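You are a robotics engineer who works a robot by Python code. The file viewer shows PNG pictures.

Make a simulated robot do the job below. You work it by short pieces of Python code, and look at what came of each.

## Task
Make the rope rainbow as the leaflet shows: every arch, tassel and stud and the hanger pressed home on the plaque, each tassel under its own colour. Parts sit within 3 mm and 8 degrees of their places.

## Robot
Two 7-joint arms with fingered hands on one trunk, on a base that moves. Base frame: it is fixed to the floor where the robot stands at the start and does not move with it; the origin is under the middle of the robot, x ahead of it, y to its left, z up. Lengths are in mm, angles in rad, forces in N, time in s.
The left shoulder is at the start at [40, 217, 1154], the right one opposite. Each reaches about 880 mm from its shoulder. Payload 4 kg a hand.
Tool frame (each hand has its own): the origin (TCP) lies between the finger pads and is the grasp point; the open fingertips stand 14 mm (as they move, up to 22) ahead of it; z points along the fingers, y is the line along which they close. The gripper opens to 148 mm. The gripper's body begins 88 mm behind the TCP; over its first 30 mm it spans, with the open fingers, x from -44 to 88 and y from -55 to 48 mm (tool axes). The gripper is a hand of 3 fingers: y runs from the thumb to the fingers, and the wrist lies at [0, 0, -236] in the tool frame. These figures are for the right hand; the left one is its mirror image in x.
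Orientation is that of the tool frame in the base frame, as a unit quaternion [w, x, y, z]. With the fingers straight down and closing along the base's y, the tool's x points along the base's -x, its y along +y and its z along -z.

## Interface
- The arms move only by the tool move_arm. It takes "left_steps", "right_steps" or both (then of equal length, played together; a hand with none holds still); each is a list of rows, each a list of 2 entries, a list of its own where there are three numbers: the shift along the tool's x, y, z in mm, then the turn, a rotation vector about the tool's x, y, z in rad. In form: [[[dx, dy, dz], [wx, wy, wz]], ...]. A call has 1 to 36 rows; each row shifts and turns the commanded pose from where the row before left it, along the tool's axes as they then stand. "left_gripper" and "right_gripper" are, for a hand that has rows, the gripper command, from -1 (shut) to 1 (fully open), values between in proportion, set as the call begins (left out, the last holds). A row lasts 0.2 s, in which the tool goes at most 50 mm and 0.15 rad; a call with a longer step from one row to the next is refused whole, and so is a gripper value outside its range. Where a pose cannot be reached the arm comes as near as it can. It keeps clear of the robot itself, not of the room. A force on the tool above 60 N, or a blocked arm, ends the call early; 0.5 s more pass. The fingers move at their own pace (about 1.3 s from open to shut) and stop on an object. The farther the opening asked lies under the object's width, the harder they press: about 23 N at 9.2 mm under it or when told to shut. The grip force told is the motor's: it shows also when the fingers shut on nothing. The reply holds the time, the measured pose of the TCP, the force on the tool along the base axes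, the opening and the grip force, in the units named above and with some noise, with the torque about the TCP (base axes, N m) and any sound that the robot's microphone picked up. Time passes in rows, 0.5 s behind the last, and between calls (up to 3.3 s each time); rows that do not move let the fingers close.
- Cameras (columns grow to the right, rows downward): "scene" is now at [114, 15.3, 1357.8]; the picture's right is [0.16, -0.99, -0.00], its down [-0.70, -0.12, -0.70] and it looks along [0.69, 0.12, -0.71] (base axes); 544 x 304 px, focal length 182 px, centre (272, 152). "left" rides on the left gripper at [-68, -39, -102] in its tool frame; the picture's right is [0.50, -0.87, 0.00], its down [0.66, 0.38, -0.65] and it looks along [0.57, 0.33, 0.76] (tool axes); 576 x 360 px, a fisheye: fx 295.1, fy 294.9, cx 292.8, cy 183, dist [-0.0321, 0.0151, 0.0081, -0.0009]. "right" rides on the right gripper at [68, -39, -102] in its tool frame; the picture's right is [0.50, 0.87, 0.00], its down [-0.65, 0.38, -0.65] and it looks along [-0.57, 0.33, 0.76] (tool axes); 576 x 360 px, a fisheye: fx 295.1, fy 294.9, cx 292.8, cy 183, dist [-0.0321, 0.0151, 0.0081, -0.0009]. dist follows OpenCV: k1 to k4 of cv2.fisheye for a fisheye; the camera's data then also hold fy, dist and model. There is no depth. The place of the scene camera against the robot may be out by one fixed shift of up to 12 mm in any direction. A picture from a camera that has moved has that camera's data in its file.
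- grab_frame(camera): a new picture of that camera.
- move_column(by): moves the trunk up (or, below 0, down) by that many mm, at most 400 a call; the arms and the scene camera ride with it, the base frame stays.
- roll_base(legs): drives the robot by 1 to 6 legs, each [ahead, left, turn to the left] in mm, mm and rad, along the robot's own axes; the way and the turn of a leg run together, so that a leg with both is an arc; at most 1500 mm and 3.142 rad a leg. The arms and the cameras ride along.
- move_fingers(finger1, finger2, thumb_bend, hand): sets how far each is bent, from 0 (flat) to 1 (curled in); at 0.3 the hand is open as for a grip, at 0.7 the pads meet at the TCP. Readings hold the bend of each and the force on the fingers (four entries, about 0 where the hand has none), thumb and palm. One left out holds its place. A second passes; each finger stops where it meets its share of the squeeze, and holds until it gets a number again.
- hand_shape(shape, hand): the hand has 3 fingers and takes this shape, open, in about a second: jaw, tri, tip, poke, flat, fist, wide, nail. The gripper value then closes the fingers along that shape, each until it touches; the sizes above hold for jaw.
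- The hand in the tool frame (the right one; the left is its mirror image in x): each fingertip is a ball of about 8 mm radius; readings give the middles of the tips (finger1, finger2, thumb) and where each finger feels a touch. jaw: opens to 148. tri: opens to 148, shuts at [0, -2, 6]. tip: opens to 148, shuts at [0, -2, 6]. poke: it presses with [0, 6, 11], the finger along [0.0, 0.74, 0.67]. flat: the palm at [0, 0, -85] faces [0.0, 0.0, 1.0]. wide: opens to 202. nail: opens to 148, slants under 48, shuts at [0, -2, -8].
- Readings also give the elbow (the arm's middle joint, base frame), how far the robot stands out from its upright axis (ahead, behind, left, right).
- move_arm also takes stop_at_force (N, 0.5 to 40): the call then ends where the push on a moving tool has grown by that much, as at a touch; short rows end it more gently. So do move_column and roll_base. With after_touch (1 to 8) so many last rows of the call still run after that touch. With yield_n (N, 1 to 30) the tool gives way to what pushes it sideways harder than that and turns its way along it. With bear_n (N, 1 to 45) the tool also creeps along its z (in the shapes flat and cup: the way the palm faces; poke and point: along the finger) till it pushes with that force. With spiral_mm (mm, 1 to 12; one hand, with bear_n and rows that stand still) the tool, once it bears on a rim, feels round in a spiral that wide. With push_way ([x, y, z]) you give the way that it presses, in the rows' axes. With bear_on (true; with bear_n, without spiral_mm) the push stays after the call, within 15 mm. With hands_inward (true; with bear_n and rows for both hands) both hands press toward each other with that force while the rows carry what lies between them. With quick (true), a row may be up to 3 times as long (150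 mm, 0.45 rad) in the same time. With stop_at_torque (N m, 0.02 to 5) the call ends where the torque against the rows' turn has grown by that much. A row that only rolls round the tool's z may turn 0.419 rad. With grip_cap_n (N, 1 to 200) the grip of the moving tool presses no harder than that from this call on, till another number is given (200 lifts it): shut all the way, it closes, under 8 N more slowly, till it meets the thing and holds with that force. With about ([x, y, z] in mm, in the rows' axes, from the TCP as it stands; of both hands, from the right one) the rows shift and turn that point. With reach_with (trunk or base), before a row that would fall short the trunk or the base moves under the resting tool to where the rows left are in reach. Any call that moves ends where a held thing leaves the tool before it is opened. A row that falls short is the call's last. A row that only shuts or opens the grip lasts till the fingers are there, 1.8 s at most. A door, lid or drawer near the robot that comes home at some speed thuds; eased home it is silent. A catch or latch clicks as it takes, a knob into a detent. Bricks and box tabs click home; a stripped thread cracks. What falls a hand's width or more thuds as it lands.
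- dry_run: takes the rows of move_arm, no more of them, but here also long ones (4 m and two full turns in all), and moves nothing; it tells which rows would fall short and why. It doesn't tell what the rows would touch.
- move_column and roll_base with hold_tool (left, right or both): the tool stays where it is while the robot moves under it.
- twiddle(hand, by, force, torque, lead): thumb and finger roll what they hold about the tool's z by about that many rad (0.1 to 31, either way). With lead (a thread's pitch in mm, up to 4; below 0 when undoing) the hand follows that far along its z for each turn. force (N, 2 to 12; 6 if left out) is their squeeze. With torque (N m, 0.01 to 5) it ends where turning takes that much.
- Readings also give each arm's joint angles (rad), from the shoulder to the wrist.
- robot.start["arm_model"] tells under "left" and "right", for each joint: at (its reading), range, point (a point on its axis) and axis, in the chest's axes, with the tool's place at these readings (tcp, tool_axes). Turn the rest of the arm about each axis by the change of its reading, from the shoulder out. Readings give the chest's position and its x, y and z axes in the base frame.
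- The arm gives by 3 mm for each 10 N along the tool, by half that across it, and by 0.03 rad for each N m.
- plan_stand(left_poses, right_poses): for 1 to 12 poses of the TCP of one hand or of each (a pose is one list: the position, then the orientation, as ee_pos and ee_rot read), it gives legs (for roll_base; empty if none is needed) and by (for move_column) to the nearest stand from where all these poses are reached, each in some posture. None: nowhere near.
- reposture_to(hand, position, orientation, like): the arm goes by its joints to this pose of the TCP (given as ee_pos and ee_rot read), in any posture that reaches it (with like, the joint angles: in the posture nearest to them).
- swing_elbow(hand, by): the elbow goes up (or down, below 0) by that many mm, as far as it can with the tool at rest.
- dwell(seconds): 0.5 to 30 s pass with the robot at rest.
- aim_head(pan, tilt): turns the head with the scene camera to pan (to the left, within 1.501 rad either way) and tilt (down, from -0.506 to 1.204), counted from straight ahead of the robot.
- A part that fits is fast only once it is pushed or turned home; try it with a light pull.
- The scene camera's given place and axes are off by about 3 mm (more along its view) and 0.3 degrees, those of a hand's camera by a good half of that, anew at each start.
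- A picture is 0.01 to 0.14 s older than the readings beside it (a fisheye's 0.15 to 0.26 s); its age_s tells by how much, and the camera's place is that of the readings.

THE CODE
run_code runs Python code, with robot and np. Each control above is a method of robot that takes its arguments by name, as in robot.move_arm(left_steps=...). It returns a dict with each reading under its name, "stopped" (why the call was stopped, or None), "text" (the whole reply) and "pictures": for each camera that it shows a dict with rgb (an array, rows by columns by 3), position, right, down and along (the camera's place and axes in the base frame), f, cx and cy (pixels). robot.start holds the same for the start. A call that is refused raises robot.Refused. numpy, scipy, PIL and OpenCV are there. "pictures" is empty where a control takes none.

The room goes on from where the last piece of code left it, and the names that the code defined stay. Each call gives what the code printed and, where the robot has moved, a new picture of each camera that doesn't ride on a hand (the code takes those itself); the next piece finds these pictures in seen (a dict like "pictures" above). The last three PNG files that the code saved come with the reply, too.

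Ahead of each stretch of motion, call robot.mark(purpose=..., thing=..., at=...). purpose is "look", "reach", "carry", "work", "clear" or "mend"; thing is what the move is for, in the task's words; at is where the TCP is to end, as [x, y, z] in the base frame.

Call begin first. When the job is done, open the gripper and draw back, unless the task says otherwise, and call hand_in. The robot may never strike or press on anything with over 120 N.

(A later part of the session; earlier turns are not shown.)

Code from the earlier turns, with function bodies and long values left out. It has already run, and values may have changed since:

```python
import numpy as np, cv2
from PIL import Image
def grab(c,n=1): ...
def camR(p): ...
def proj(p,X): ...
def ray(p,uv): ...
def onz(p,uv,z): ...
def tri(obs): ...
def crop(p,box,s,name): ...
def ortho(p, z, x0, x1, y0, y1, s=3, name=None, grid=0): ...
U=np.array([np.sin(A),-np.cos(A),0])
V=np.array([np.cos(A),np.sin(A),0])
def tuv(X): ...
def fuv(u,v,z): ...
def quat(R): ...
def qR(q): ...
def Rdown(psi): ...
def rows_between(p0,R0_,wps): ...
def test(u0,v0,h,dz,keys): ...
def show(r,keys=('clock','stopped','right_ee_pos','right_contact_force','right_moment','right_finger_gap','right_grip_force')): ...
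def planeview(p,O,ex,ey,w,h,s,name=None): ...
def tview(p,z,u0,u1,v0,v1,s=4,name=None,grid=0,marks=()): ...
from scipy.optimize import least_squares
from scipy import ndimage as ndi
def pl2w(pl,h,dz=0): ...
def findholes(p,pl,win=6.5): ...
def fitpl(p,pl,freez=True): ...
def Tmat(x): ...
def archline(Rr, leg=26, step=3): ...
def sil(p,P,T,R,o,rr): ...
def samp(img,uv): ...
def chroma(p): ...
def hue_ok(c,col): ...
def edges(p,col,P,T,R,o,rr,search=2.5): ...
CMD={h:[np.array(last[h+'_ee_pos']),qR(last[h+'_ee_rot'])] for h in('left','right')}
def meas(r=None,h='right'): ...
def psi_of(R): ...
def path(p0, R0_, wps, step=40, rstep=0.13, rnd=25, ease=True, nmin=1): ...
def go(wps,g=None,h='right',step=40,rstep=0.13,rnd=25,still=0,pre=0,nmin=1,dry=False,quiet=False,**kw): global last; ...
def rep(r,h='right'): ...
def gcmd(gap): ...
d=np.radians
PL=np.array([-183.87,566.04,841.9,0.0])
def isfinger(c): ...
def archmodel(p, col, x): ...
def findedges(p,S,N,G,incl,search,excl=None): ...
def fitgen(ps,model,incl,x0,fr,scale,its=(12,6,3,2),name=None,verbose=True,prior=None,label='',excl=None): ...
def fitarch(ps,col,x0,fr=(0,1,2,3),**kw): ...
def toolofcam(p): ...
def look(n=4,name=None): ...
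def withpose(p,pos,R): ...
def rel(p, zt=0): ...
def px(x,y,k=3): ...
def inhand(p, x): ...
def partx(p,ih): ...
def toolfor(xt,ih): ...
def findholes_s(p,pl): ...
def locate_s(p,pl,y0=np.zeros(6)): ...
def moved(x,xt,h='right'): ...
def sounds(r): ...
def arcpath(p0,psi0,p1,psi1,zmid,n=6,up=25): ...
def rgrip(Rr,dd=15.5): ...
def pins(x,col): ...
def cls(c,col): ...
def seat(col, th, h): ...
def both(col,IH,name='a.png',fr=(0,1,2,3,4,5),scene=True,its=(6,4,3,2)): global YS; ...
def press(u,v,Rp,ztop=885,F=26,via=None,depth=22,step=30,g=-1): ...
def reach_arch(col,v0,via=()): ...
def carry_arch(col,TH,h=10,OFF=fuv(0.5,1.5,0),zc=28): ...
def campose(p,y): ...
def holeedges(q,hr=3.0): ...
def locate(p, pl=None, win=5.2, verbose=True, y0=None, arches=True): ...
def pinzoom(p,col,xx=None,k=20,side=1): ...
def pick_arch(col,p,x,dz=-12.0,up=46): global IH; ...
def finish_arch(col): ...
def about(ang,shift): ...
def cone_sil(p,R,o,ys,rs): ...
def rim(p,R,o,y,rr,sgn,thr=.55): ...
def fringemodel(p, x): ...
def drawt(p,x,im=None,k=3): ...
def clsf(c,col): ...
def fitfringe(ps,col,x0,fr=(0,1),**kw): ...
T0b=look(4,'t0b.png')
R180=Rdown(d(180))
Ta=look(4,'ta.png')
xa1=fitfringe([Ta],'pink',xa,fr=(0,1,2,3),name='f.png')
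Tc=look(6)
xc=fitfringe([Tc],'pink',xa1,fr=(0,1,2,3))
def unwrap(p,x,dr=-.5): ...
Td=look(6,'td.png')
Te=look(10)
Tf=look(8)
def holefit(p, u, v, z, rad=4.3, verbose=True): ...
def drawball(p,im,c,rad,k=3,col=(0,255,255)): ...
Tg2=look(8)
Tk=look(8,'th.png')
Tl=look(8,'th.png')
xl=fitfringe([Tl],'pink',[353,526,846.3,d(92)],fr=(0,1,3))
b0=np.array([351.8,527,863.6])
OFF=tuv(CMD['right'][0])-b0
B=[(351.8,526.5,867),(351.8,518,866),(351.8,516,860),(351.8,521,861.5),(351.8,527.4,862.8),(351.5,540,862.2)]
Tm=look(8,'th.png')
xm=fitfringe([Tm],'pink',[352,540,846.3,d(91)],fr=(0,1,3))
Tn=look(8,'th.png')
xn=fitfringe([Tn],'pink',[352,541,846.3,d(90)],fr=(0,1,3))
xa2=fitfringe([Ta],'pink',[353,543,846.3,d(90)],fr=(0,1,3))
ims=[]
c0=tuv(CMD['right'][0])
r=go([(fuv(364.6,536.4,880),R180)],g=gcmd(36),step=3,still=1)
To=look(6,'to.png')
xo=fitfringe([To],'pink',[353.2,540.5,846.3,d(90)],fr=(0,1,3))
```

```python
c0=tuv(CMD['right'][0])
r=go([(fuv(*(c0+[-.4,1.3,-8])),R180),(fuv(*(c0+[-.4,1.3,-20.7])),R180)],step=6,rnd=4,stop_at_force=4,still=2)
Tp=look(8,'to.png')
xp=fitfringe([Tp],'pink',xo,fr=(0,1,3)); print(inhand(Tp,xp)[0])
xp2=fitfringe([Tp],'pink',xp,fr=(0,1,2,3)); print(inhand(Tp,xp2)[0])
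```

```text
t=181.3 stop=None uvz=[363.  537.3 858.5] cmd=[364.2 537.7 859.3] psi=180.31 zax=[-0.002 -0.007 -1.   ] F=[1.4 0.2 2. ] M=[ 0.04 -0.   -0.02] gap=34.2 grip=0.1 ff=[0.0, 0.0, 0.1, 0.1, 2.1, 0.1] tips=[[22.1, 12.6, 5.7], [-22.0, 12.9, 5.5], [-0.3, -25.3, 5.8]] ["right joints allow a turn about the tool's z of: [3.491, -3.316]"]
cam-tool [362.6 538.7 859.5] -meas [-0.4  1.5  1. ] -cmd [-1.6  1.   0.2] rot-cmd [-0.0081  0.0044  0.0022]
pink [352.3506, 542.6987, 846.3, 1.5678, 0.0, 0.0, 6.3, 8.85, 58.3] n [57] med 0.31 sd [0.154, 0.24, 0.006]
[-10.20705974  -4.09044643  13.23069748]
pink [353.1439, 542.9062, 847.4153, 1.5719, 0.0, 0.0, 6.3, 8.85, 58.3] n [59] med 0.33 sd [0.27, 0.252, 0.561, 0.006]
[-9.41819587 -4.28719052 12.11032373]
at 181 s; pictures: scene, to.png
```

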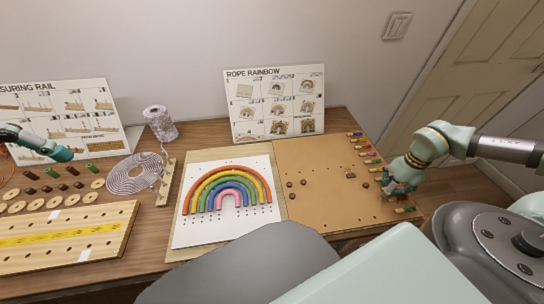

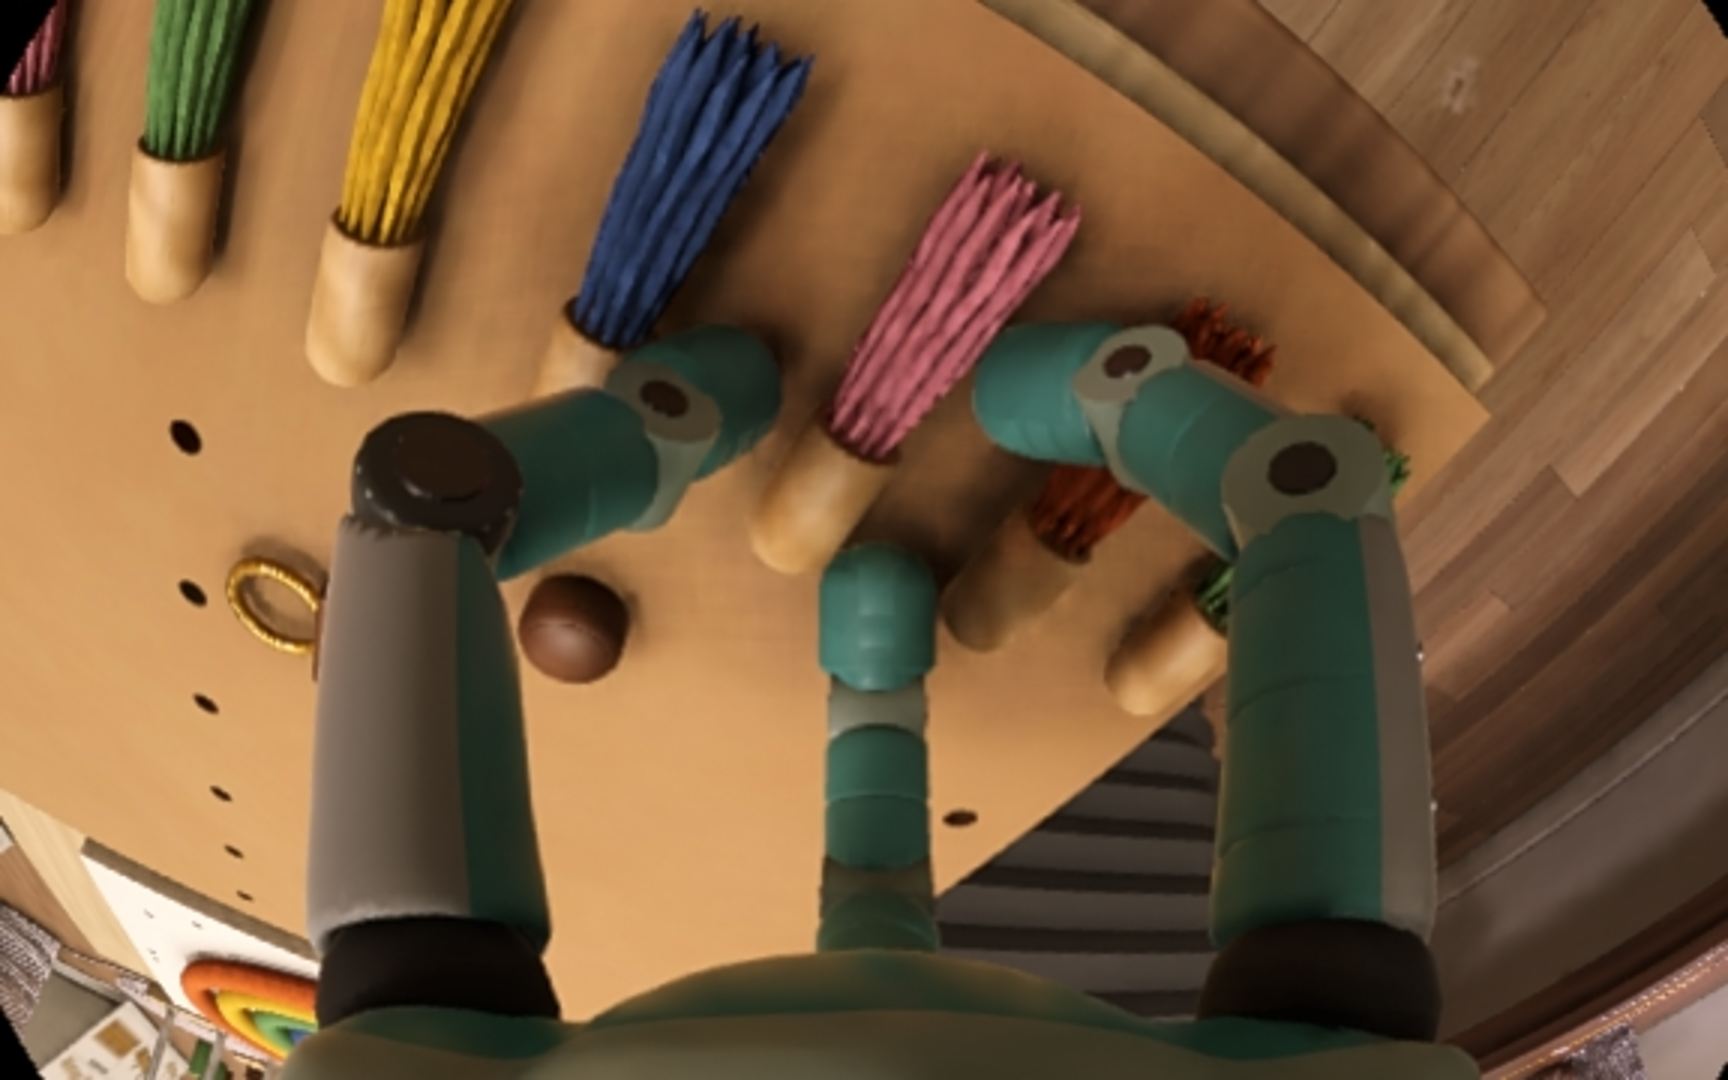

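```python
c0=tuv(CMD['right'][0])
r=go([(fuv(*(c0+[0,-.3,.9])),R180)],g=-1,grip_cap_n=14,still=6)
print(r.get('right_touch'),r['right_bend'])
Tq=look(8,'to.png')
xq=fitfringe([Tq],'pink',xp2,fr=(0,1,3)); print(inhand(Tq,xq)[0])
ims=[]
for p,x in ((Ta,xa2),(Tp,xp2),(Tq,xq),(Tm,xm)):
    im,c=unwrap(p,x); ims.append(im*(c>.15)[...,None])
Image.fromarray(cv2.resize(np.hstack(ims).astype(np.uint8),None,fx=4.5,fy=5,interpolation=cv2.INTER_CUBIC)).save('uw.png')
```

```text
t=183.3 stop=None uvz=[363.4 535.5 860.2] cmd=[364.2 537.4 860.2] psi=180.38 zax=[-0.004 -0.008 -1.   ] F=[ 1.1  0.8 -0.2] M=[ 0.04 -0.01 -0.01] gap=17.6 grip=14.3 ff=[11.8, 7.9, 0.0, 0.1, 13.4, 0.0] tips=[[2.8, 6.3, 3.7], [-10.3, 4.9, 3.1], [0.5, -19.0, 4.4]] ["right joints allow a turn about the tool's z of: [3.491, -3.316]"]
[[1.3, 3.1, 4.9], [-7.3, 2.0, 3.3], [-0.2, -13.3, 4.6]] [0.72, 0.7, 0.63]
cam-tool [363.  536.4 859. ] -meas [-0.4  0.9 -1.2] -cmd [-1.2 -1.  -1.2] rot-cmd [-0.011   0.0037  0.0038]
pink [352.5377, 542.7248, 847.4153, 1.3854, 0.0, 0.0, 6.3, 8.85, 58.3] n [46] med 0.27 sd [0.14, 0.216, 0.006]
[-10.37102352  -6.51217013  11.53645623]
at 183 s; pictures: scene, to.png, uw.png
```

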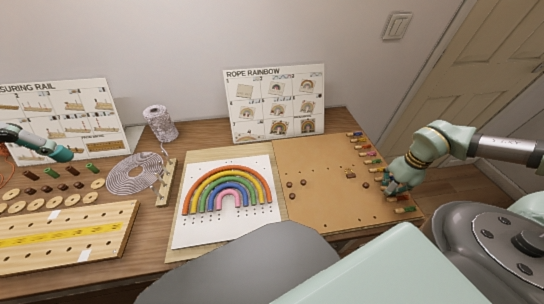

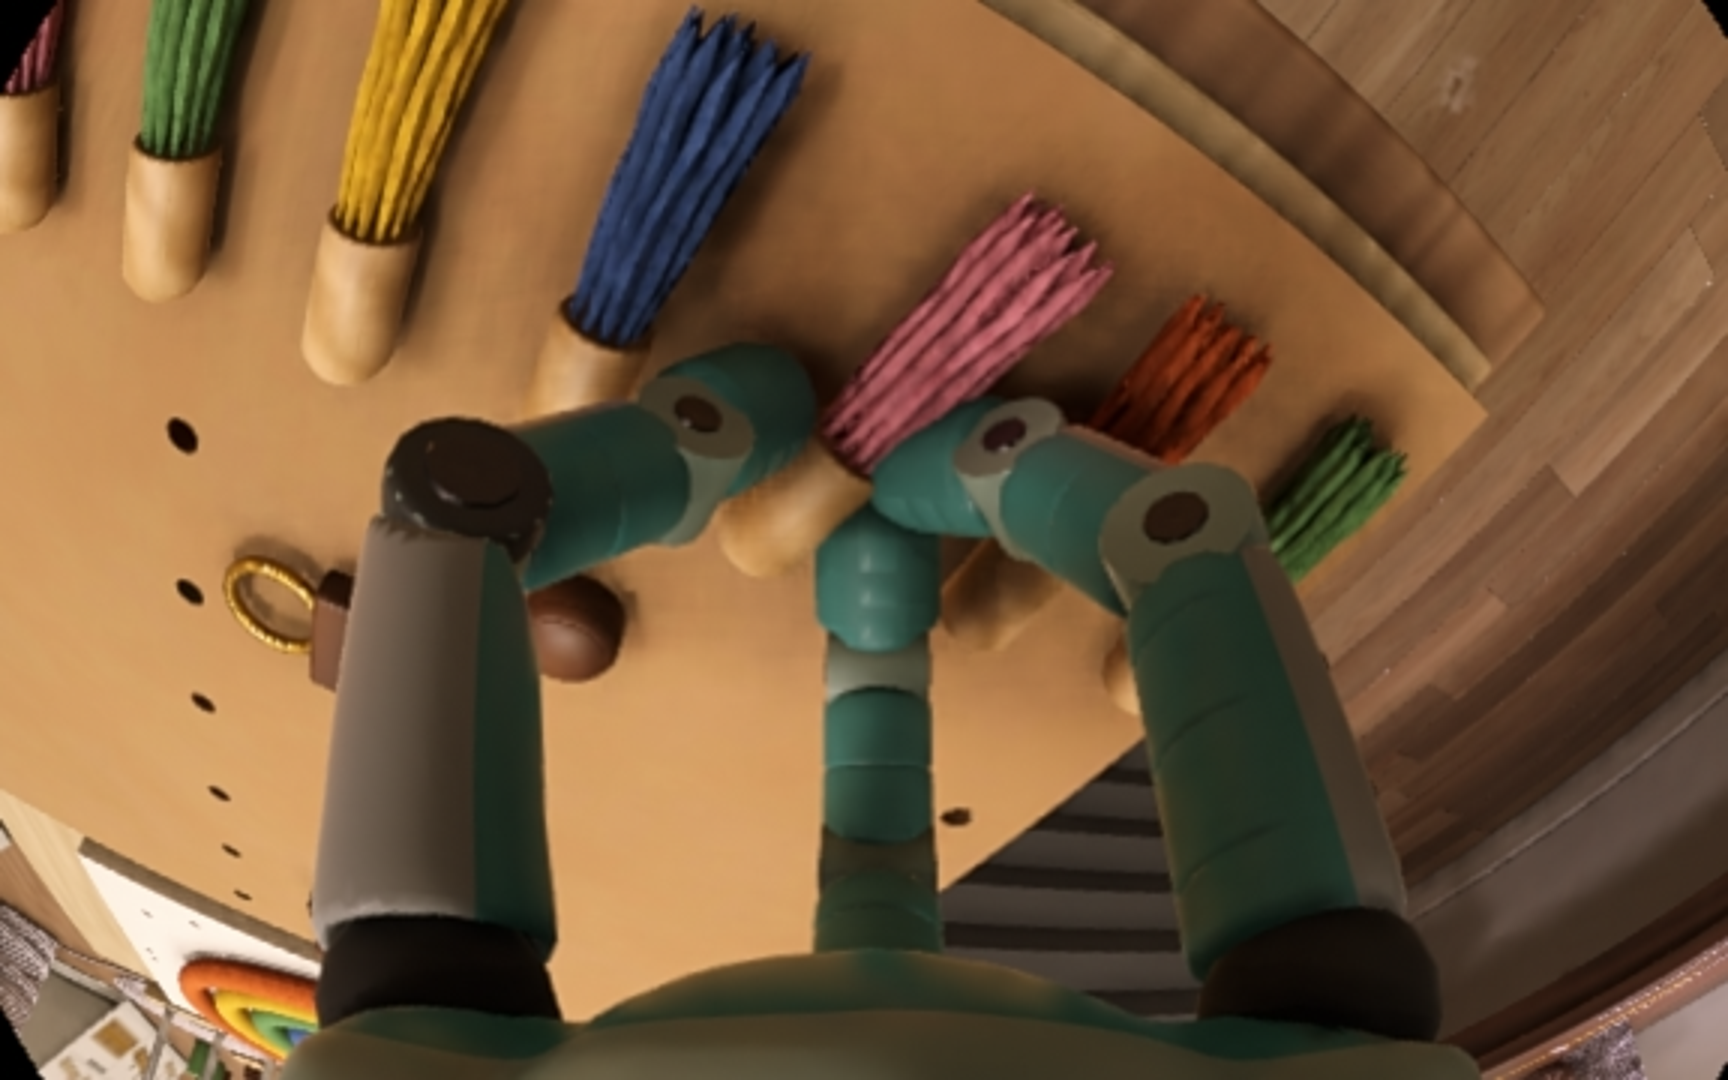

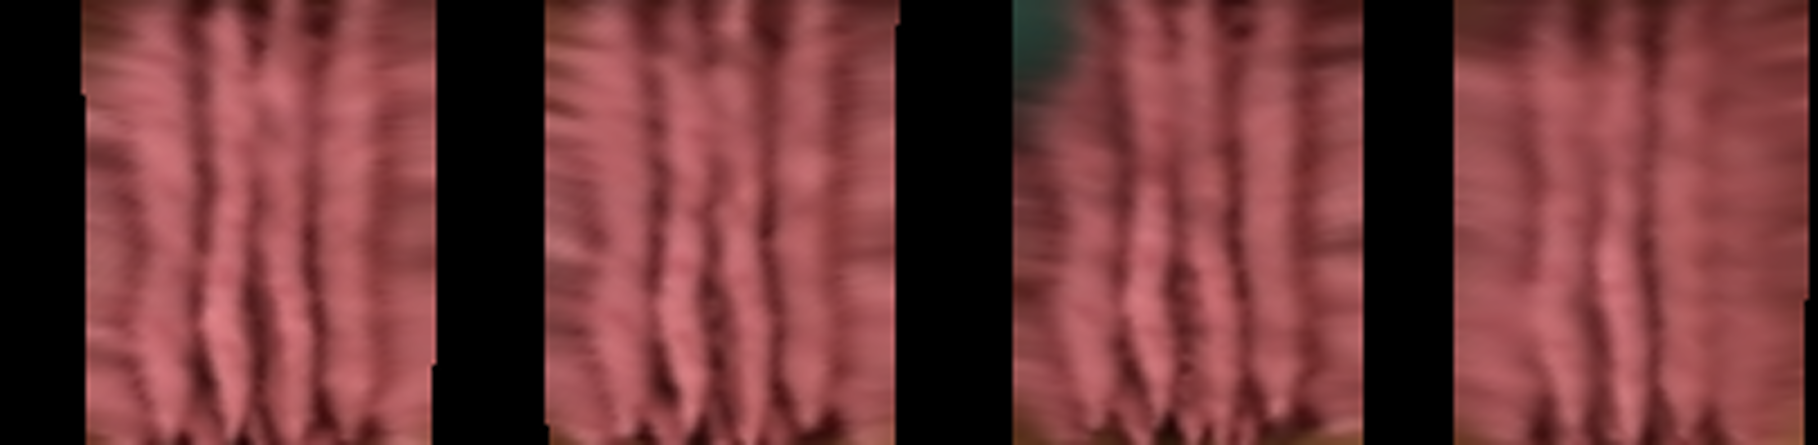

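```python
c0=tuv(CMD['right'][0])
robot.mark(purpose='carry',thing='pink tassel',at=fuv(PL[0]+36,PL[1]-39,875).tolist())
r=go([(fuv(*(c0+[0,0,13])),R180)],step=4,stop_at_force=5,still=2)
print(r.get('right_touch'),r['right_bend'])
Tr=look(8,'to.png')
xr=fitfringe([Tr],'pink',xq+np.r_[0,0,13,0,0,0,0,0,0],fr=(0,1,3)); print(inhand(Tr,xr)[0])
xr2=fitfringe([Tr],'pink',xr,fr=(0,1,2,3,4)); print(inhand(Tr,xr2)[0])
```

```text
t=184.9 stop=None uvz=[363.4 535.3 870.7] cmd=[364.2 537.4 873.2] psi=180.38 zax=[-0.004 -0.008 -1.   ] F=[ 0.3 -0.2 -0.7] M=[0.02 0.   0.01] gap=16.4 grip=13.4 ff=[13.9, 6.8, 0.0, 0.0, 15.9, 0.0] tips=[[2.2, 4.2, 3.6], [-9.4, 5.4, 2.6], [-0.5, -19.3, 6.0]] ["right joints allow a turn about the tool's z of: [3.491, -3.142]"]
[[1.8, 1.6, 4.8], [-7.2, 1.0, 4.5], [-0.5, -15.5, 5.4]] [0.71, 0.7, 0.63]
cam-tool [364.1 536.7 871.3] -meas [0.6 1.4 0.6] -cmd [-0.1 -0.7 -1.9] rot-cmd [-0.0089  0.0047  0.0039]
pink [354.3441, 543.8143, 860.4153, 1.4128, 0.0, 0.0, 6.3, 8.85, 58.3] n [49] med 0.33 sd [0.162, 0.283, 0.007]
[-9.65581189 -7.2305408  10.83634078]
pink [354.0018, 545.2567, 864.4885, 1.3766, 0.1039, 0.0, 6.3, 8.85, 58.3] n [52] med 0.22 sd [0.211, 0.319, 0.688, 0.012, 0.027]
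[-10.01150601  -8.63805695   6.75205786]
at 185 s; pictures: scene, to.png
```

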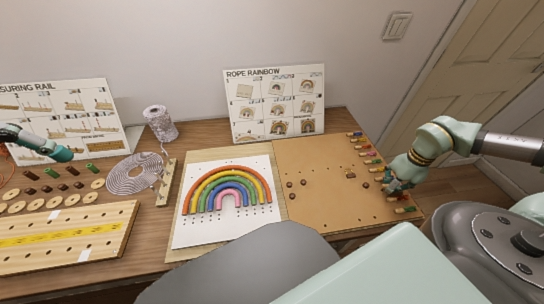

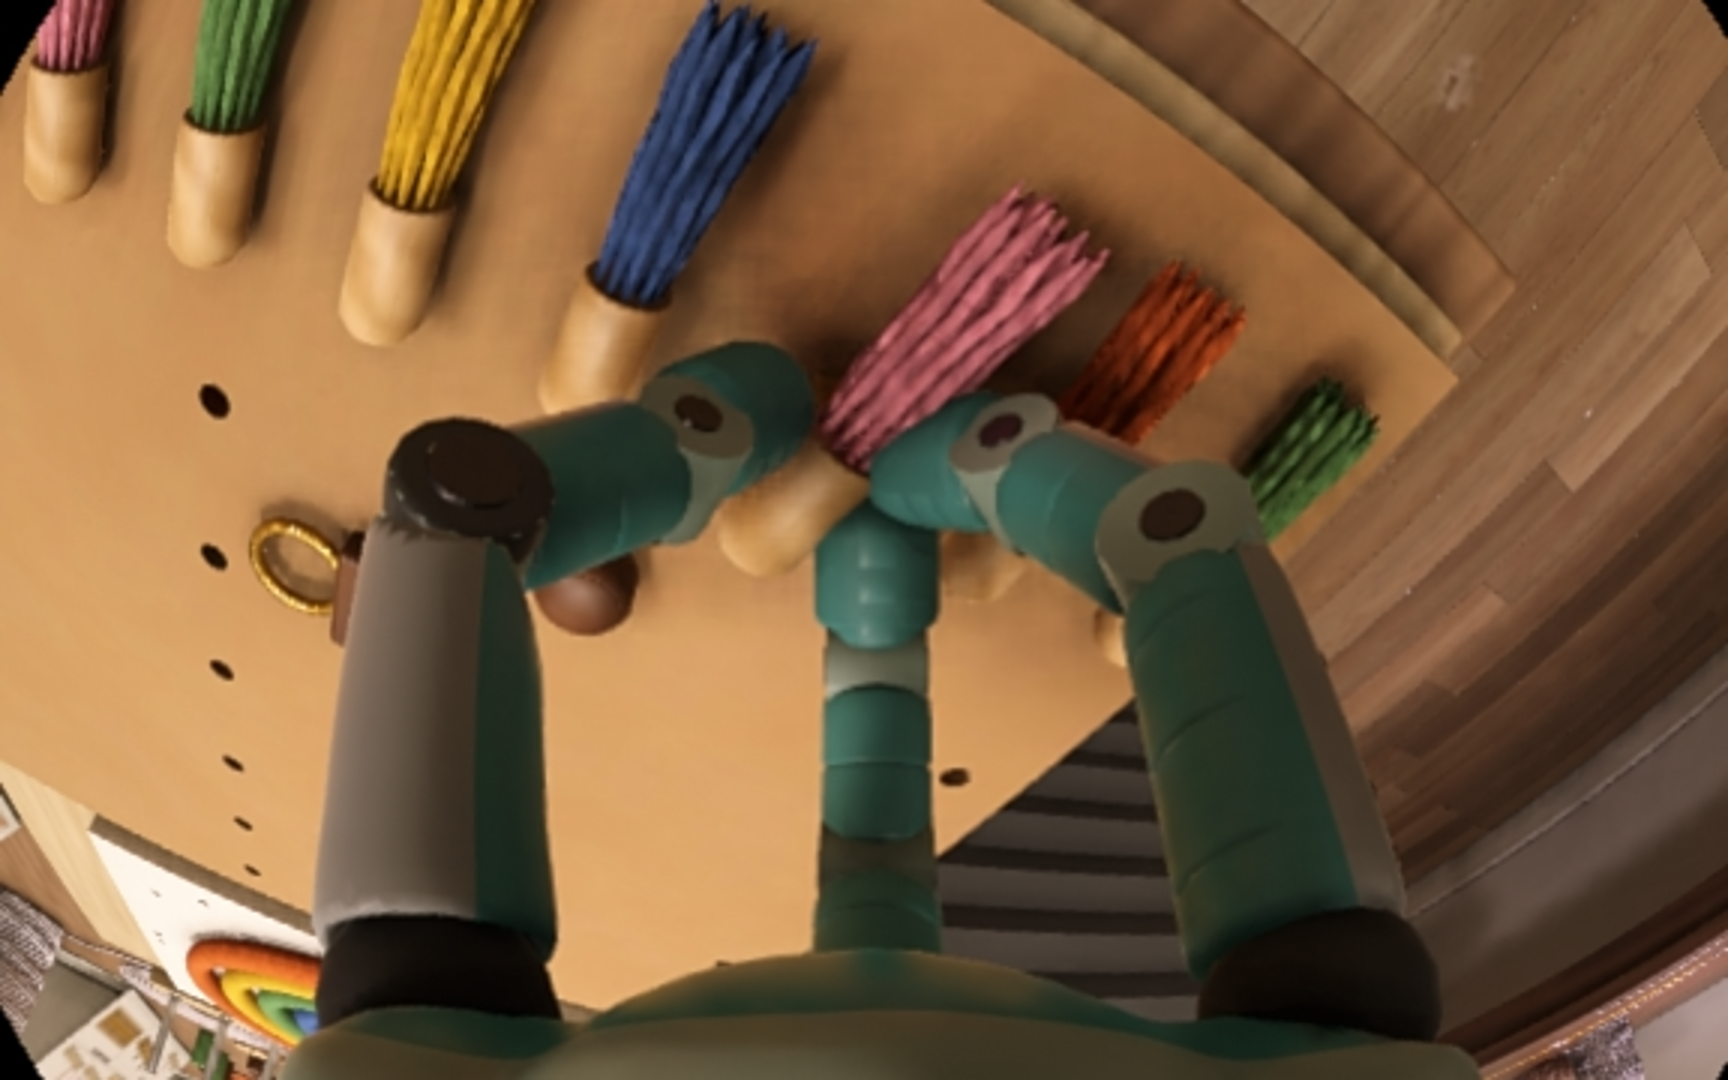

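```python
crop(Tk,(265,70,365,165),14,'c1.png')
crop(Tp,(235,125,315,200),16,'c2.png')
crop(Tp,(90,60,170,140),14,'c3.png')
```

```text
at 185 s; pictures: c1.png, c2.png, c3.png
```

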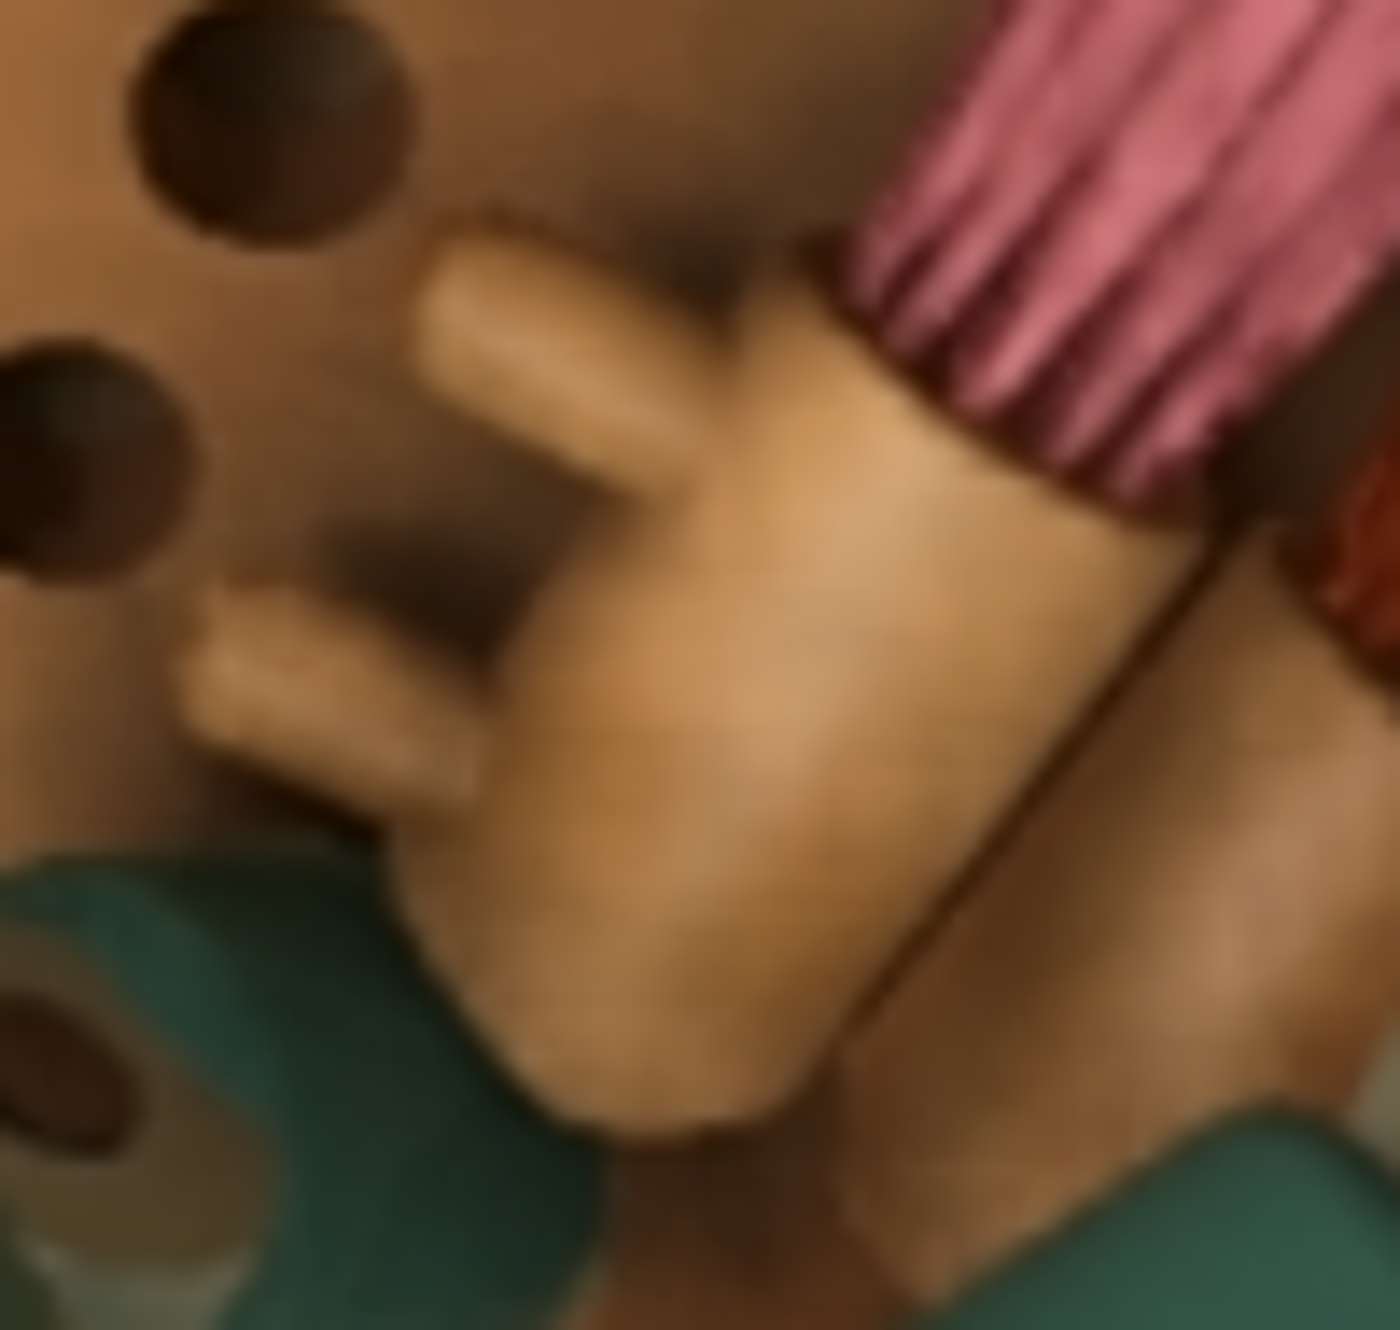

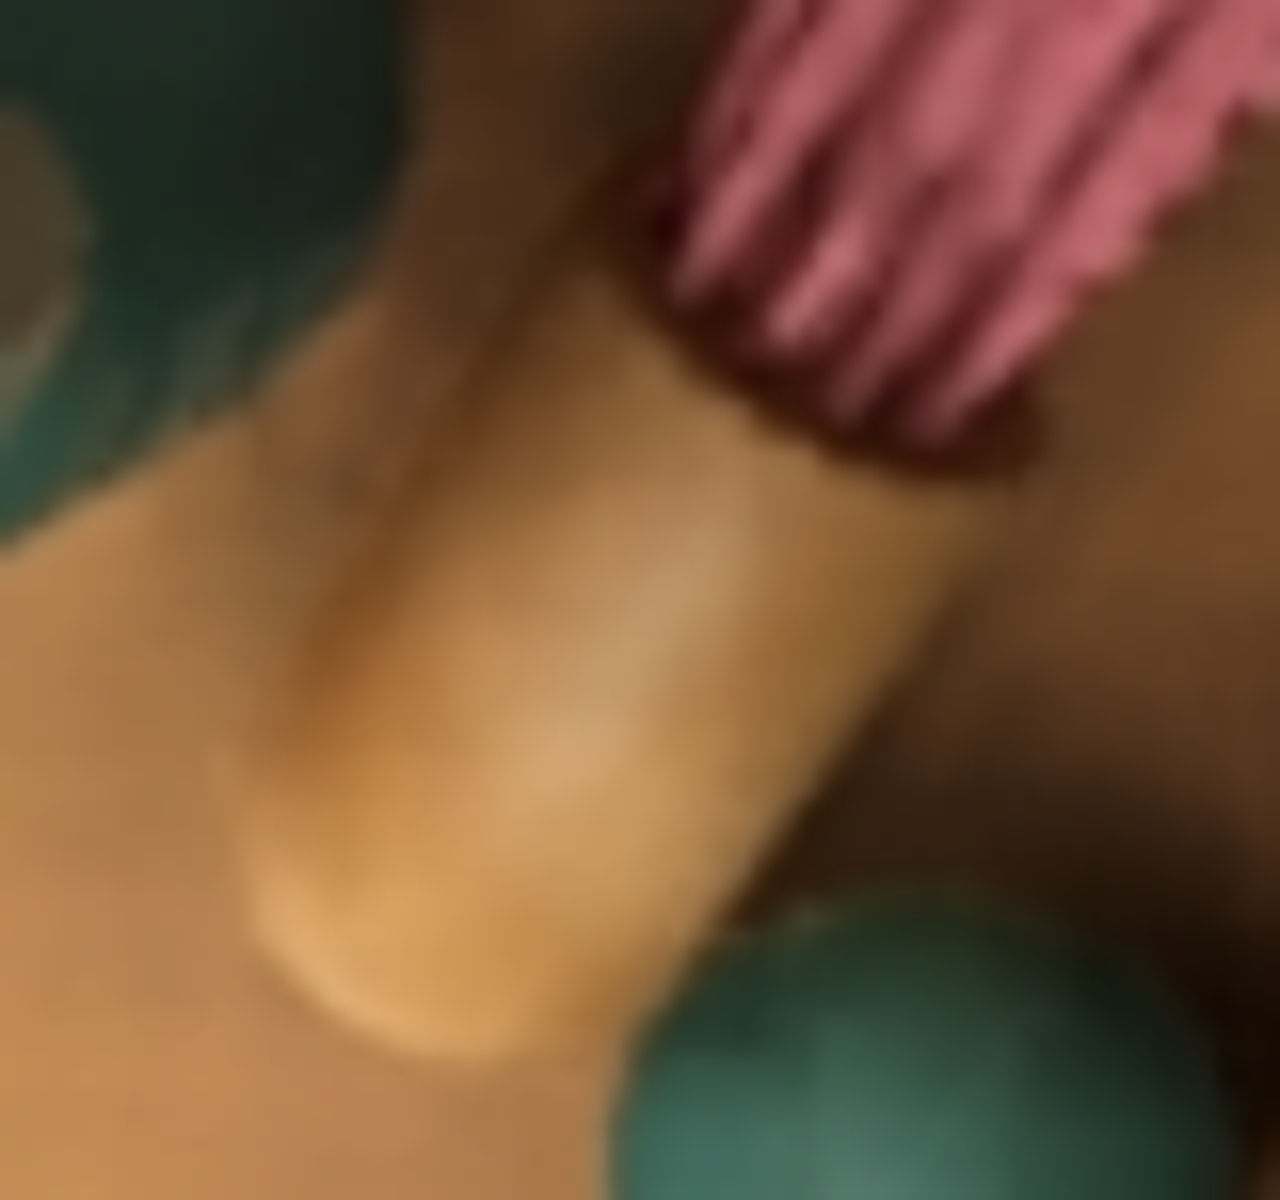

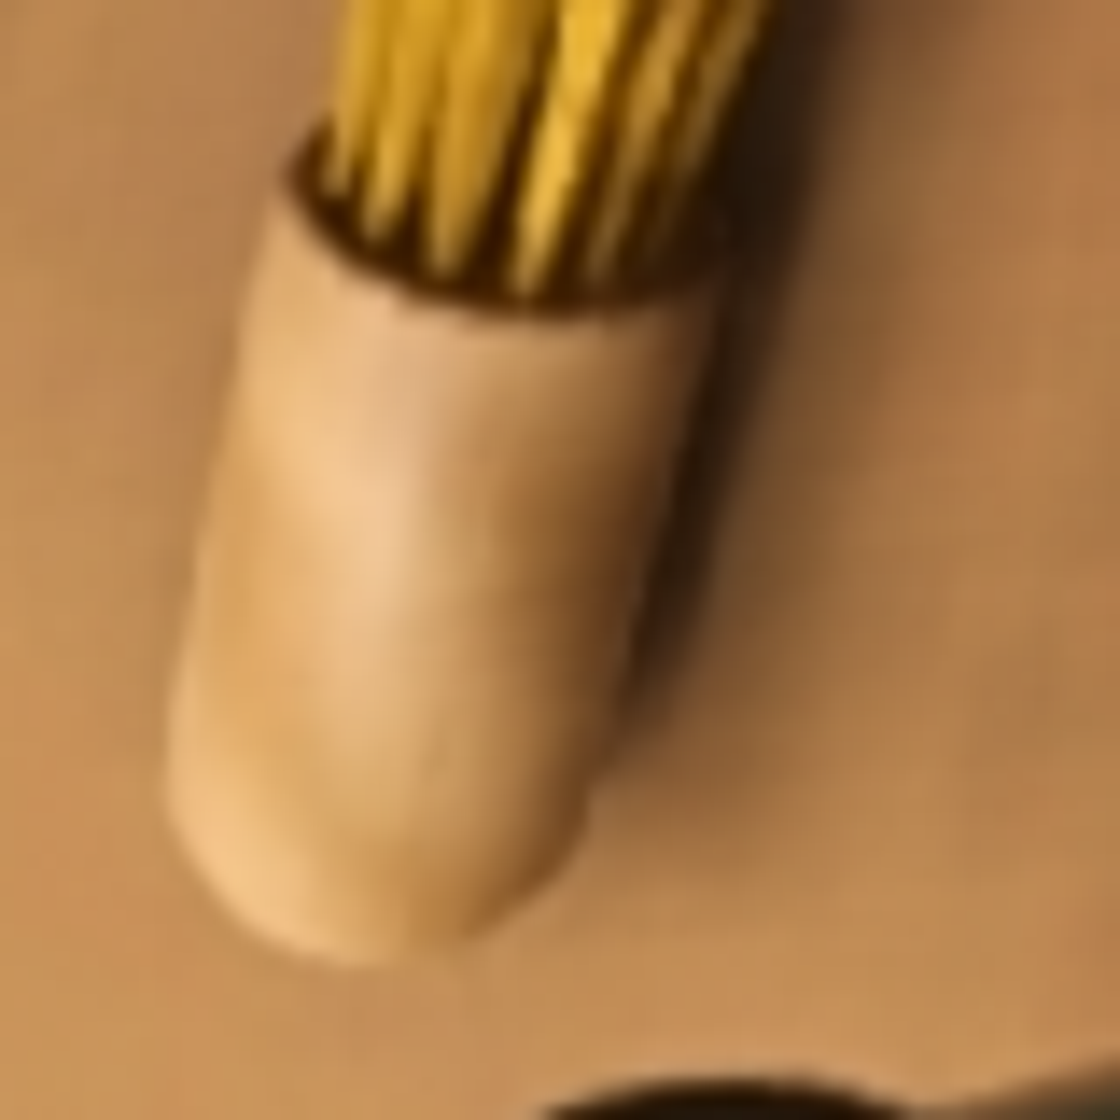

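```python
def blobs(p,z=838):
    g=ndi.gaussian_filter(p['rgb'].astype(float).mean(2),.6); bg=ndi.grey_closing(g,size=(25,25))
    m=(g<.55*bg)&(bg>60); lab,n=ndi.label(m); out=[]
    for i in range(1,n+1):
        ys,xs=np.nonzero(lab==i)
        if not 5<len(ys)<400: continue
        c=np.array([xs.mean(),ys.mean()]); X=tuv(onz(p,c,z)) if np.ndim(onz(p,c,z))==1 else tuv(onz(p,c,z)[0])
        out.append((c,X,len(ys)))
    return out
for nm,p in (('Td',Td),('Te',Te),('Tp',Tp),('Tk',Tk)):
    print(nm,[(X[:2].round(0).tolist(),n) for c,X,n in blobs(p) if 0<X[0]<430 and 440<X[1]<850])
```

```text
Td [([352.0, 736.0], 16), ([352.0, 701.0], 326), ([396.0, 586.0], 51), ([396.0, 582.0], 77), ([396.0, 575.0], 239), ([394.0, 578.0], 21), ([334.0, 750.0], 60), ([387.0, 579.0], 8), ([380.0, 579.0], 7), ([363.0, 581.0], 296), ([400.0, 520.0], 39), ([393.0, 517.0], 86), ([408.0, 506.0], 27), ([409.0, 501.0], 7), ([405.0, 502.0], 10), ([406.0, 497.0], 44), ([382.0, 528.0], 52), ([400.0, 505.0], 8), ([407.0, 493.0], 9), ([393.0, 501.0], 27), ([395.0, 497.0], 39), ([359.0, 543.0], 157), ([295.0, 664.0], 79), ([381.0, 497.0], 8), ([356.0, 525.0], 48), ([339.0, 561.0], 45), ([345.0, 543.0], 143), ([358.0, 513.0], 61), ([395.0, 453.0], 23), ([332.0, 543.0], 64), ([319.0, 570.0], 20), ([353.0, 503.0], 116), ([379.0, 457.0], 15), ([270.0, 641.0], 38), ([301.0, 562.0], 32), ([314.0, 549.0], 26), ([251.0, 643.0], 136), ([358.0, 452.0], 297), ([242.0, 664.0], 48), ([249.0, 625.0], 25), ([330.0, 448.0], 54), ([190.0, 664.0], 28), ([280.0, 506.0], 13), ([259.0, 471.0], 362), ([270.0, 458.0], 47), ([130.0, 664.0], 15), ([77.0, 664.0], 10), ([38.0, 524.0], 39), ([105.0, 458.0], 10), ([51.0, 458.0], 6)]
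Te [([336.0, 725.0], 305), ([344.0, 698.0], 130), ([350.0, 657.0], 258), ([362.0, 628.0], 62), ([373.0, 579.0], 15), ([401.0, 520.0], 39), ([400.0, 517.0], 13), ([409.0, 505.0], 18), ([402.0, 512.0], 27), ([390.0, 518.0], 58), ([405.0, 502.0], 16), ([398.0, 514.0], 8), ([401.0, 498.0], 111), ([409.0, 493.0], 8), ([403.0, 494.0], 34), ([392.0, 502.0], 27), ([359.0, 542.0], 178), ([385.0, 501.0], 6), ([385.0, 498.0], 13), ([408.0, 461.0], 55), ([371.0, 517.0], 7), ([406.0, 454.0], 34), ([296.0, 662.0], 76), ([407.0, 450.0], 18), ([345.0, 542.0], 163), ([395.0, 454.0], 35), ([373.0, 474.0], 20), ([332.0, 540.0], 48), ([343.0, 514.0], 70), ([367.0, 467.0], 109), ([380.0, 449.0], 10), ([325.0, 524.0], 63), ([301.0, 572.0], 149), ([328.0, 513.0], 119), ([252.0, 639.0], 204), ([244.0, 662.0], 50), ([346.0, 458.0], 16), ([295.0, 539.0], 39), ([307.0, 528.0], 7), ([247.0, 609.0], 24), ([244.0, 599.0], 22), ([192.0, 662.0], 27), ([132.0, 663.0], 16), ([253.0, 471.0], 9), ([241.0, 448.0], 51), ([80.0, 663.0], 10), ([217.0, 459.0], 20), ([73.0, 622.0], 73), ([3.0, 639.0], 91), ([106.0, 458.0], 13), ([27.0, 501.0], 34), ([54.0, 458.0], 7)]
Tp [([381.0, 675.0], 18), ([393.0, 633.0], 21), ([391.0, 628.0], 75), ([396.0, 624.0], 14), ([405.0, 591.0], 59), ([390.0, 624.0], 10), ([405.0, 579.0], 100), ([405.0, 576.0], 44), ([380.0, 625.0], 7), ([374.0, 625.0], 21), ([393.0, 579.0], 26), ([408.0, 547.0], 41), ([410.0, 542.0], 21), ([369.0, 625.0], 6), ([409.0, 537.0], 104), ([403.0, 544.0], 24), ([379.0, 579.0], 40), ([397.0, 540.0], 99), ([400.0, 536.0], 43), ([370.0, 583.0], 45), ([429.0, 492.0], 27), ([357.0, 588.0], 170), ([429.0, 481.0], 6), ([383.0, 543.0], 11), ([393.0, 510.0], 105), ([429.0, 459.0], 6), ([362.0, 548.0], 74), ([358.0, 539.0], 171), ([293.0, 666.0], 81), ([335.0, 568.0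], 35), ([395.0, 466.0], 297), ([406.0, 446.0], 13), ([371.0, 493.0], 108), ([293.0, 618.0], 10), ([338.0, 528.0], 204), ([294.0, 614.0], 8), ([356.0, 493.0], 47), ([267.0, 635.0], 139), ([246.0, 642.0], 187), ([240.0, 666.0], 46), ([316.0, 502.0], 190), ([328.0, 501.0], 12), ([187.0, 666.0], 22), ([292.0, 494.0], 50), ([126.0, 666.0], 10), ([267.0, 458.0], 38), ([73.0, 667.0], 7), ([121.0, 538.0], 44), ([21.0, 514.0], 24)]
Tk [([337.0, 700.0], 307), ([346.0, 658.0], 264), ([377.0, 579.0], 14), ([412.0, 523.0], 6), ([372.0, 579.0], 24), ([409.0, 516.0], 20), ([412.0, 512.0], 6), ([409.0, 503.0], 29), ([399.0, 499.0], 122), ([404.0, 503.0], 12), ([401.0, 495.0], 131), ([353.0, 574.0], 80), ([406.0, 491.0], 46), ([392.0, 503.0], 12), ([358.0, 542.0], 279), ([383.0, 499.0], 8), ([409.0, 460.0], 37), ([295.0, 662.0], 104), ([408.0, 456.0], 26), ([344.0, 542.0], 260), ([379.0, 492.0], 6), ([407.0, 450.0], 7), ([404.0, 455.0], 6), ([409.0, 446.0], 13), ([348.0, 529.0], 239), ([386.0, 453.0], 197), ([398.0, 450.0], 46), ([363.0, 488.0], 151), ([353.0, 481.0], 166), ([322.0, 531.0], 107), ([250.0, 640.0], 278), ([344.0, 489.0], 22), ([243.0, 662.0], 60), ([332.0, 461.0], 283), ([313.0, 461.0], 26), ([190.0, 662.0], 33), ([271.0, 530.0], 7), ([300.0, 465.0], 86), ([256.0, 496.0], 18), ([130.0, 663.0], 17), ([269.0, 457.0], 66), ([78.0, 663.0], 9), ([45.0, 616.0], 350), ([24.0, 663.0], 6), ([62.0, 578.0], 77), ([13.0, 465.0], 248)]
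at 185 s; pictures: none, as the robot has not moved
```

```python
TH0=np.array([[295,663.5],[242.5,663.5],[190,663.5],[130,663.5],[77,663.5],[270,458],[217,458],[105,458],[52,458],[344.5,543],[358.5,543.]])
ZT=838.
def holecen(p,u,v,rad,z=ZT):
    # centroid (pixels) of a dark tray hole near (u,v); None if hidden
    g=p['rgb'].astype(float); X=fuv(u,v,z)
    if (X-p['position'])@p['along']<10: return None
    c=proj(p,X[None])[0]; a=np.arange(0,6.28,.26); ring=np.cos(a)[:,None]*U+np.sin(a)[:,None]*V
    E=proj(p,X+rad*ring)-c; ext=np.abs(E).max()
    if not(ext+6<c[0]<570-ext and ext+6<c[1]<354-ext) or np.linalg.norm(E,axis=1).min()<1.2: return None
    gm=g.mean(2); best=None
    for dx in np.arange(-4,4.1,1):
        for dy in np.arange(-4,4.1,1):
            cc=c+[dx,dy]; sc=samp(gm[...,None],cc+E*1.4).mean()-samp(gm[...,None],cc+E*.6).mean()
            if best is None or sc>best[0]: best=(sc,cc)
    c=best[1]; n=E/np.linalg.norm(E,axis=1)[:,None]
    for it in range(3):
        A=[];b=[]
        for e,nn in zip(E,n):
            ts=np.linspace(-min(2,np.linalg.norm(e)),2.2,15); pr=samp(g,c+e+ts[:,None]*nn); m=pr.mean(1); o=pr[-1]
            if m[-1]<1.5*m[0] or not(o[0]>1.15*o[1]>1.15*1.15*o[2]): continue
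            al=np.clip((m[-1]-m)/(m[-1]-m[0]),0,1); A.append([*nn,1]); b.append(ts[0]+(al.sum()-.5)*(ts[1]-ts[0]))
        if len(A)<19: return None
        s=np.linalg.lstsq(np.array(A),np.array(b),rcond=None)[0]; c=c+s[:2]
    return c
TPICS=dict(T0b=T0b,Ta=Ta,Td=Td,Te=Te,Tf=Tf,Tg=Tg2,Tk=Tk,Tm=Tm,Tn=Tn,To=To,Tp=Tp,Tq=Tq,Tr=Tr)
obs=[]
for i,(nm,p) in enumerate(TPICS.items()):
    for j,h in enumerate(TH0):
        c=holecen(p,h[0],h[1],4.4)
        if c is not None: obs.append((i,j,c))
    print(nm,[j for ii,j,c in obs if ii==i])
PS=list(TPICS.values())
def bres(y):
    H=y[:2*len(TH0)].reshape(-1,2); Y=y[2*len(TH0):-1].reshape(-1,6); z=y[-1]; out=[]
    qs=[campose(p,yy) for p,yy in zip(PS,Y)]
    for i,j,c in obs: out.append((proj(qs[i],fuv(H[j,0],H[j,1],z)[None])[0]-c)/.15)
    out+=[Y[:,:3].ravel()/.8,Y[:,3:].ravel()/.0018,[(np.linalg.norm(H[9]-H[10])-14)/.03],(H-TH0).ravel()/30]
    return np.concatenate(out)
s=least_squares(bres,np.r_[TH0.ravel(),np.zeros(6*len(PS)),838],loss='soft_l1',x_scale='jac')
THM=s.x[:2*len(TH0)].reshape(-1,2); YB=s.x[2*len(TH0):-1].reshape(-1,6); ZT=s.x[-1]
print(THM.round(2).tolist(),ZT,'rms',np.sqrt(np.mean(s.fun[:2*len(obs)]**2))*.15)
for nm,yy in zip(TPICS,YB): print(nm,tuv(yy[:3]).round(2),tuv(yy[3:]).round(4))
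TL={nm:campose(p,yy) for (nm,p),yy in zip(TPICS.items(),YB)}
```

```text
T0b [0, 1, 2, 3, 4, 5, 7]
Ta [0, 1, 2, 3, 5]
Td [0, 1, 2, 3, 4, 5, 7, 9, 10]
Te [0, 1, 2, 3, 4, 7, 9, 10]
Tf [0, 1, 2, 3, 4, 5, 6, 7, 9, 10]
Tg [0, 1, 2, 3, 4, 5, 7, 9, 10]
Tk [0, 1, 2, 3, 4, 5, 7]
Tm [0, 1, 2, 3, 4, 5, 7]
Tn [0, 1, 2, 3, 4, 5]
To [0, 1, 2, 3, 4, 5, 7]
Tp [0, 1, 2, 3, 5]
Tq [0, 1, 2, 3, 5]
Tr [0, 1, 2, 3, 5]
[[295.0, 662.95], [242.87, 663.04], [190.66, 663.14], [130.48, 663.25], [78.18, 663.3], [269.36, 458.03], [217.34, 458.1], [105.27, 458.32], [52.0, 458.0], [344.25, 542.85], [358.25, 542.83]] 838.6312888565355 rms 0.053861493736079805
T0b [ 1.11  0.35 -0.95] [ 0.0003 -0.0005 -0.0005]
Ta [-0.23 -0.34 -0.1 ] [-0.0002  0.0003  0.    ]
Td [-0.46 -0.73  0.04] [-0.0001  0.     -0.0016]
Te [-0.02  0.66  0.87] [0.0016 0.0011 0.0016]
Tf [-0.89 -0.69  0.77] [ 0.0001 -0.0004  0.0012]
Tg [0.46 0.09 0.13] [0.0011 0.0001 0.0008]
Tk [-0.06  1.01  0.32] [-0.0011  0.0004 -0.    ]
Tm [ 1.15  0.38 -0.16] [-0.0015  0.0007 -0.0004]
Tn [0.23 0.53 0.72] [-0.0004 -0.0011 -0.002 ]
To [ 0.15 -0.02 -0.95] [ 0.0006 -0.0011  0.0003]
Tp [ 0.03 -1.35 -1.02] [-0.0012  0.0001  0.001 ]
Tq [-0.19 -0.11 -0.25] [ 0.0004  0.0002 -0.0004]
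Tr [-1.42 -0.18  0.21] [-0.0006 -0.0001 -0.0002]
at 185 s; pictures: none, as the robot has not moved
```

```python
def trayx(i): return np.array([351.25,542.84+40*(i-2),ZT+8,d(89.9),0,0])
def headpts(p,x,hp):
    # contour points of the head: sides, fringe-side rim, far end.  hp: r,yrim,ytop,rtop
    R,o=Tmat(x[:6]); ys=np.linspace(-11,9,11)
    S,N=cone_sil(p,R,o,ys,np.full(len(ys),hp[0])); K=[0]*len(S)
    s,nn,g=rim(p,R,o,hp[1],hp[0]-.1,-1,.45); s2,n2,g2=rim(p,R,o,hp[2],hp[3],1,.3)
    return np.r_[S,s,s2],np.r_[N,nn,n2],np.r_[np.ones(len(S),bool),g,g2],np.r_[K,[1]*48,[2]*48]
def gradedges(p,S,N,G,search,mins=6):
    img=p['rgb'].astype(float); ts=np.arange(-search-2,search+2.01,.25); out=[]
    ok=G&(S[:,0]>5)&(S[:,0]<570)&(S[:,1]>5)&(S[:,1]<354)
    for i in np.nonzero(ok)[0]:
        pr=samp(img,S[i]+ts[:,None]*N[i]); g=np.linalg.norm(ndi.gaussian_filter1d(pr,1.5,axis=0,order=1),axis=1)*4
        k=8+g[8:-8].argmax()
        if k in(8,len(ts)-9) or g[k]<mins or isfinger(pr[min(k+8,len(ts)-1)]) or isfinger(pr[k-8]) or isfinger(pr[-1]): continue
        w=np.clip(g[k-4:k+5]-.5*g[k],0,None); out.append((i,S[i]+(ts[k-4:k+5]@w/w.sum())*N[i],N[i],g[k]))
    if not out: return np.array([],int),np.zeros((0,2)),np.zeros((0,2)),np.zeros(0)
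    return tuple(map(np.array,zip(*out)))
cases=[(TL[n],trayx(i)) for n in TL for i in (3,4,5)]+[(TL[n],trayx(2)) for n in ('T0b','Ta')]+[(TL[n],trayx(i)) for n in ('Ta','To','Tp') for i in (0,)]
y=np.array([8,-13,13,7.3,0,0.])
for srch in (3,2,1.5):
    E=[gradedges(p,*headpts(p,x+[0,y[5],y[4],0,0,0],y)[:3],srch,10) for p,x in cases]
    def res(y): return np.concatenate([((headpts(p,x+[0,y[5],y[4],0,0,0],y)[0][e[0]]-e[1])*e[2]).sum(1) for (p,x),e in zip(cases,E)])
    s=least_squares(res,y,loss='cauchy',f_scale=.4); y=s.x; print(y.round(2),len(s.fun),np.median(abs(s.fun)).round(2))
HP=y.copy()
ims=[]
for p,x,box in ((TL['Ta'],trayx(2),(235,100,310,185)),(TL['Tp'],trayx(4),(85,55,160,140)),(TL['Tk'],trayx(3),(155,15,230,100))):
    k=8; im=cv2.resize(p['rgb'][box[1]:box[3],box[0]:box[2]],None,fx=k,fy=k,interpolation=cv2.INTER_CUBIC); S,N,G,K=headpts(p,x+[0,y[5],y[4],0,0,0],y)
    for q in S[G]: cv2.circle(im,tuple(((q-box[:2]+.5)*k).astype(int)),1,(0,255,255),-1)
    ims.append(im)
Image.fromarray(np.hstack(ims)).save('c1.png')
```

```text
[  7.82 -13.09  13.94   6.01  -0.01  -0.05] 1966 0.22
[  7.83 -13.07  13.98   6.06  -0.05  -0.03] 1891 0.19
[  7.84 -13.07  14.     6.06  -0.06  -0.02] 1856 0.18
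at 185 s; pictures: c1.png
```

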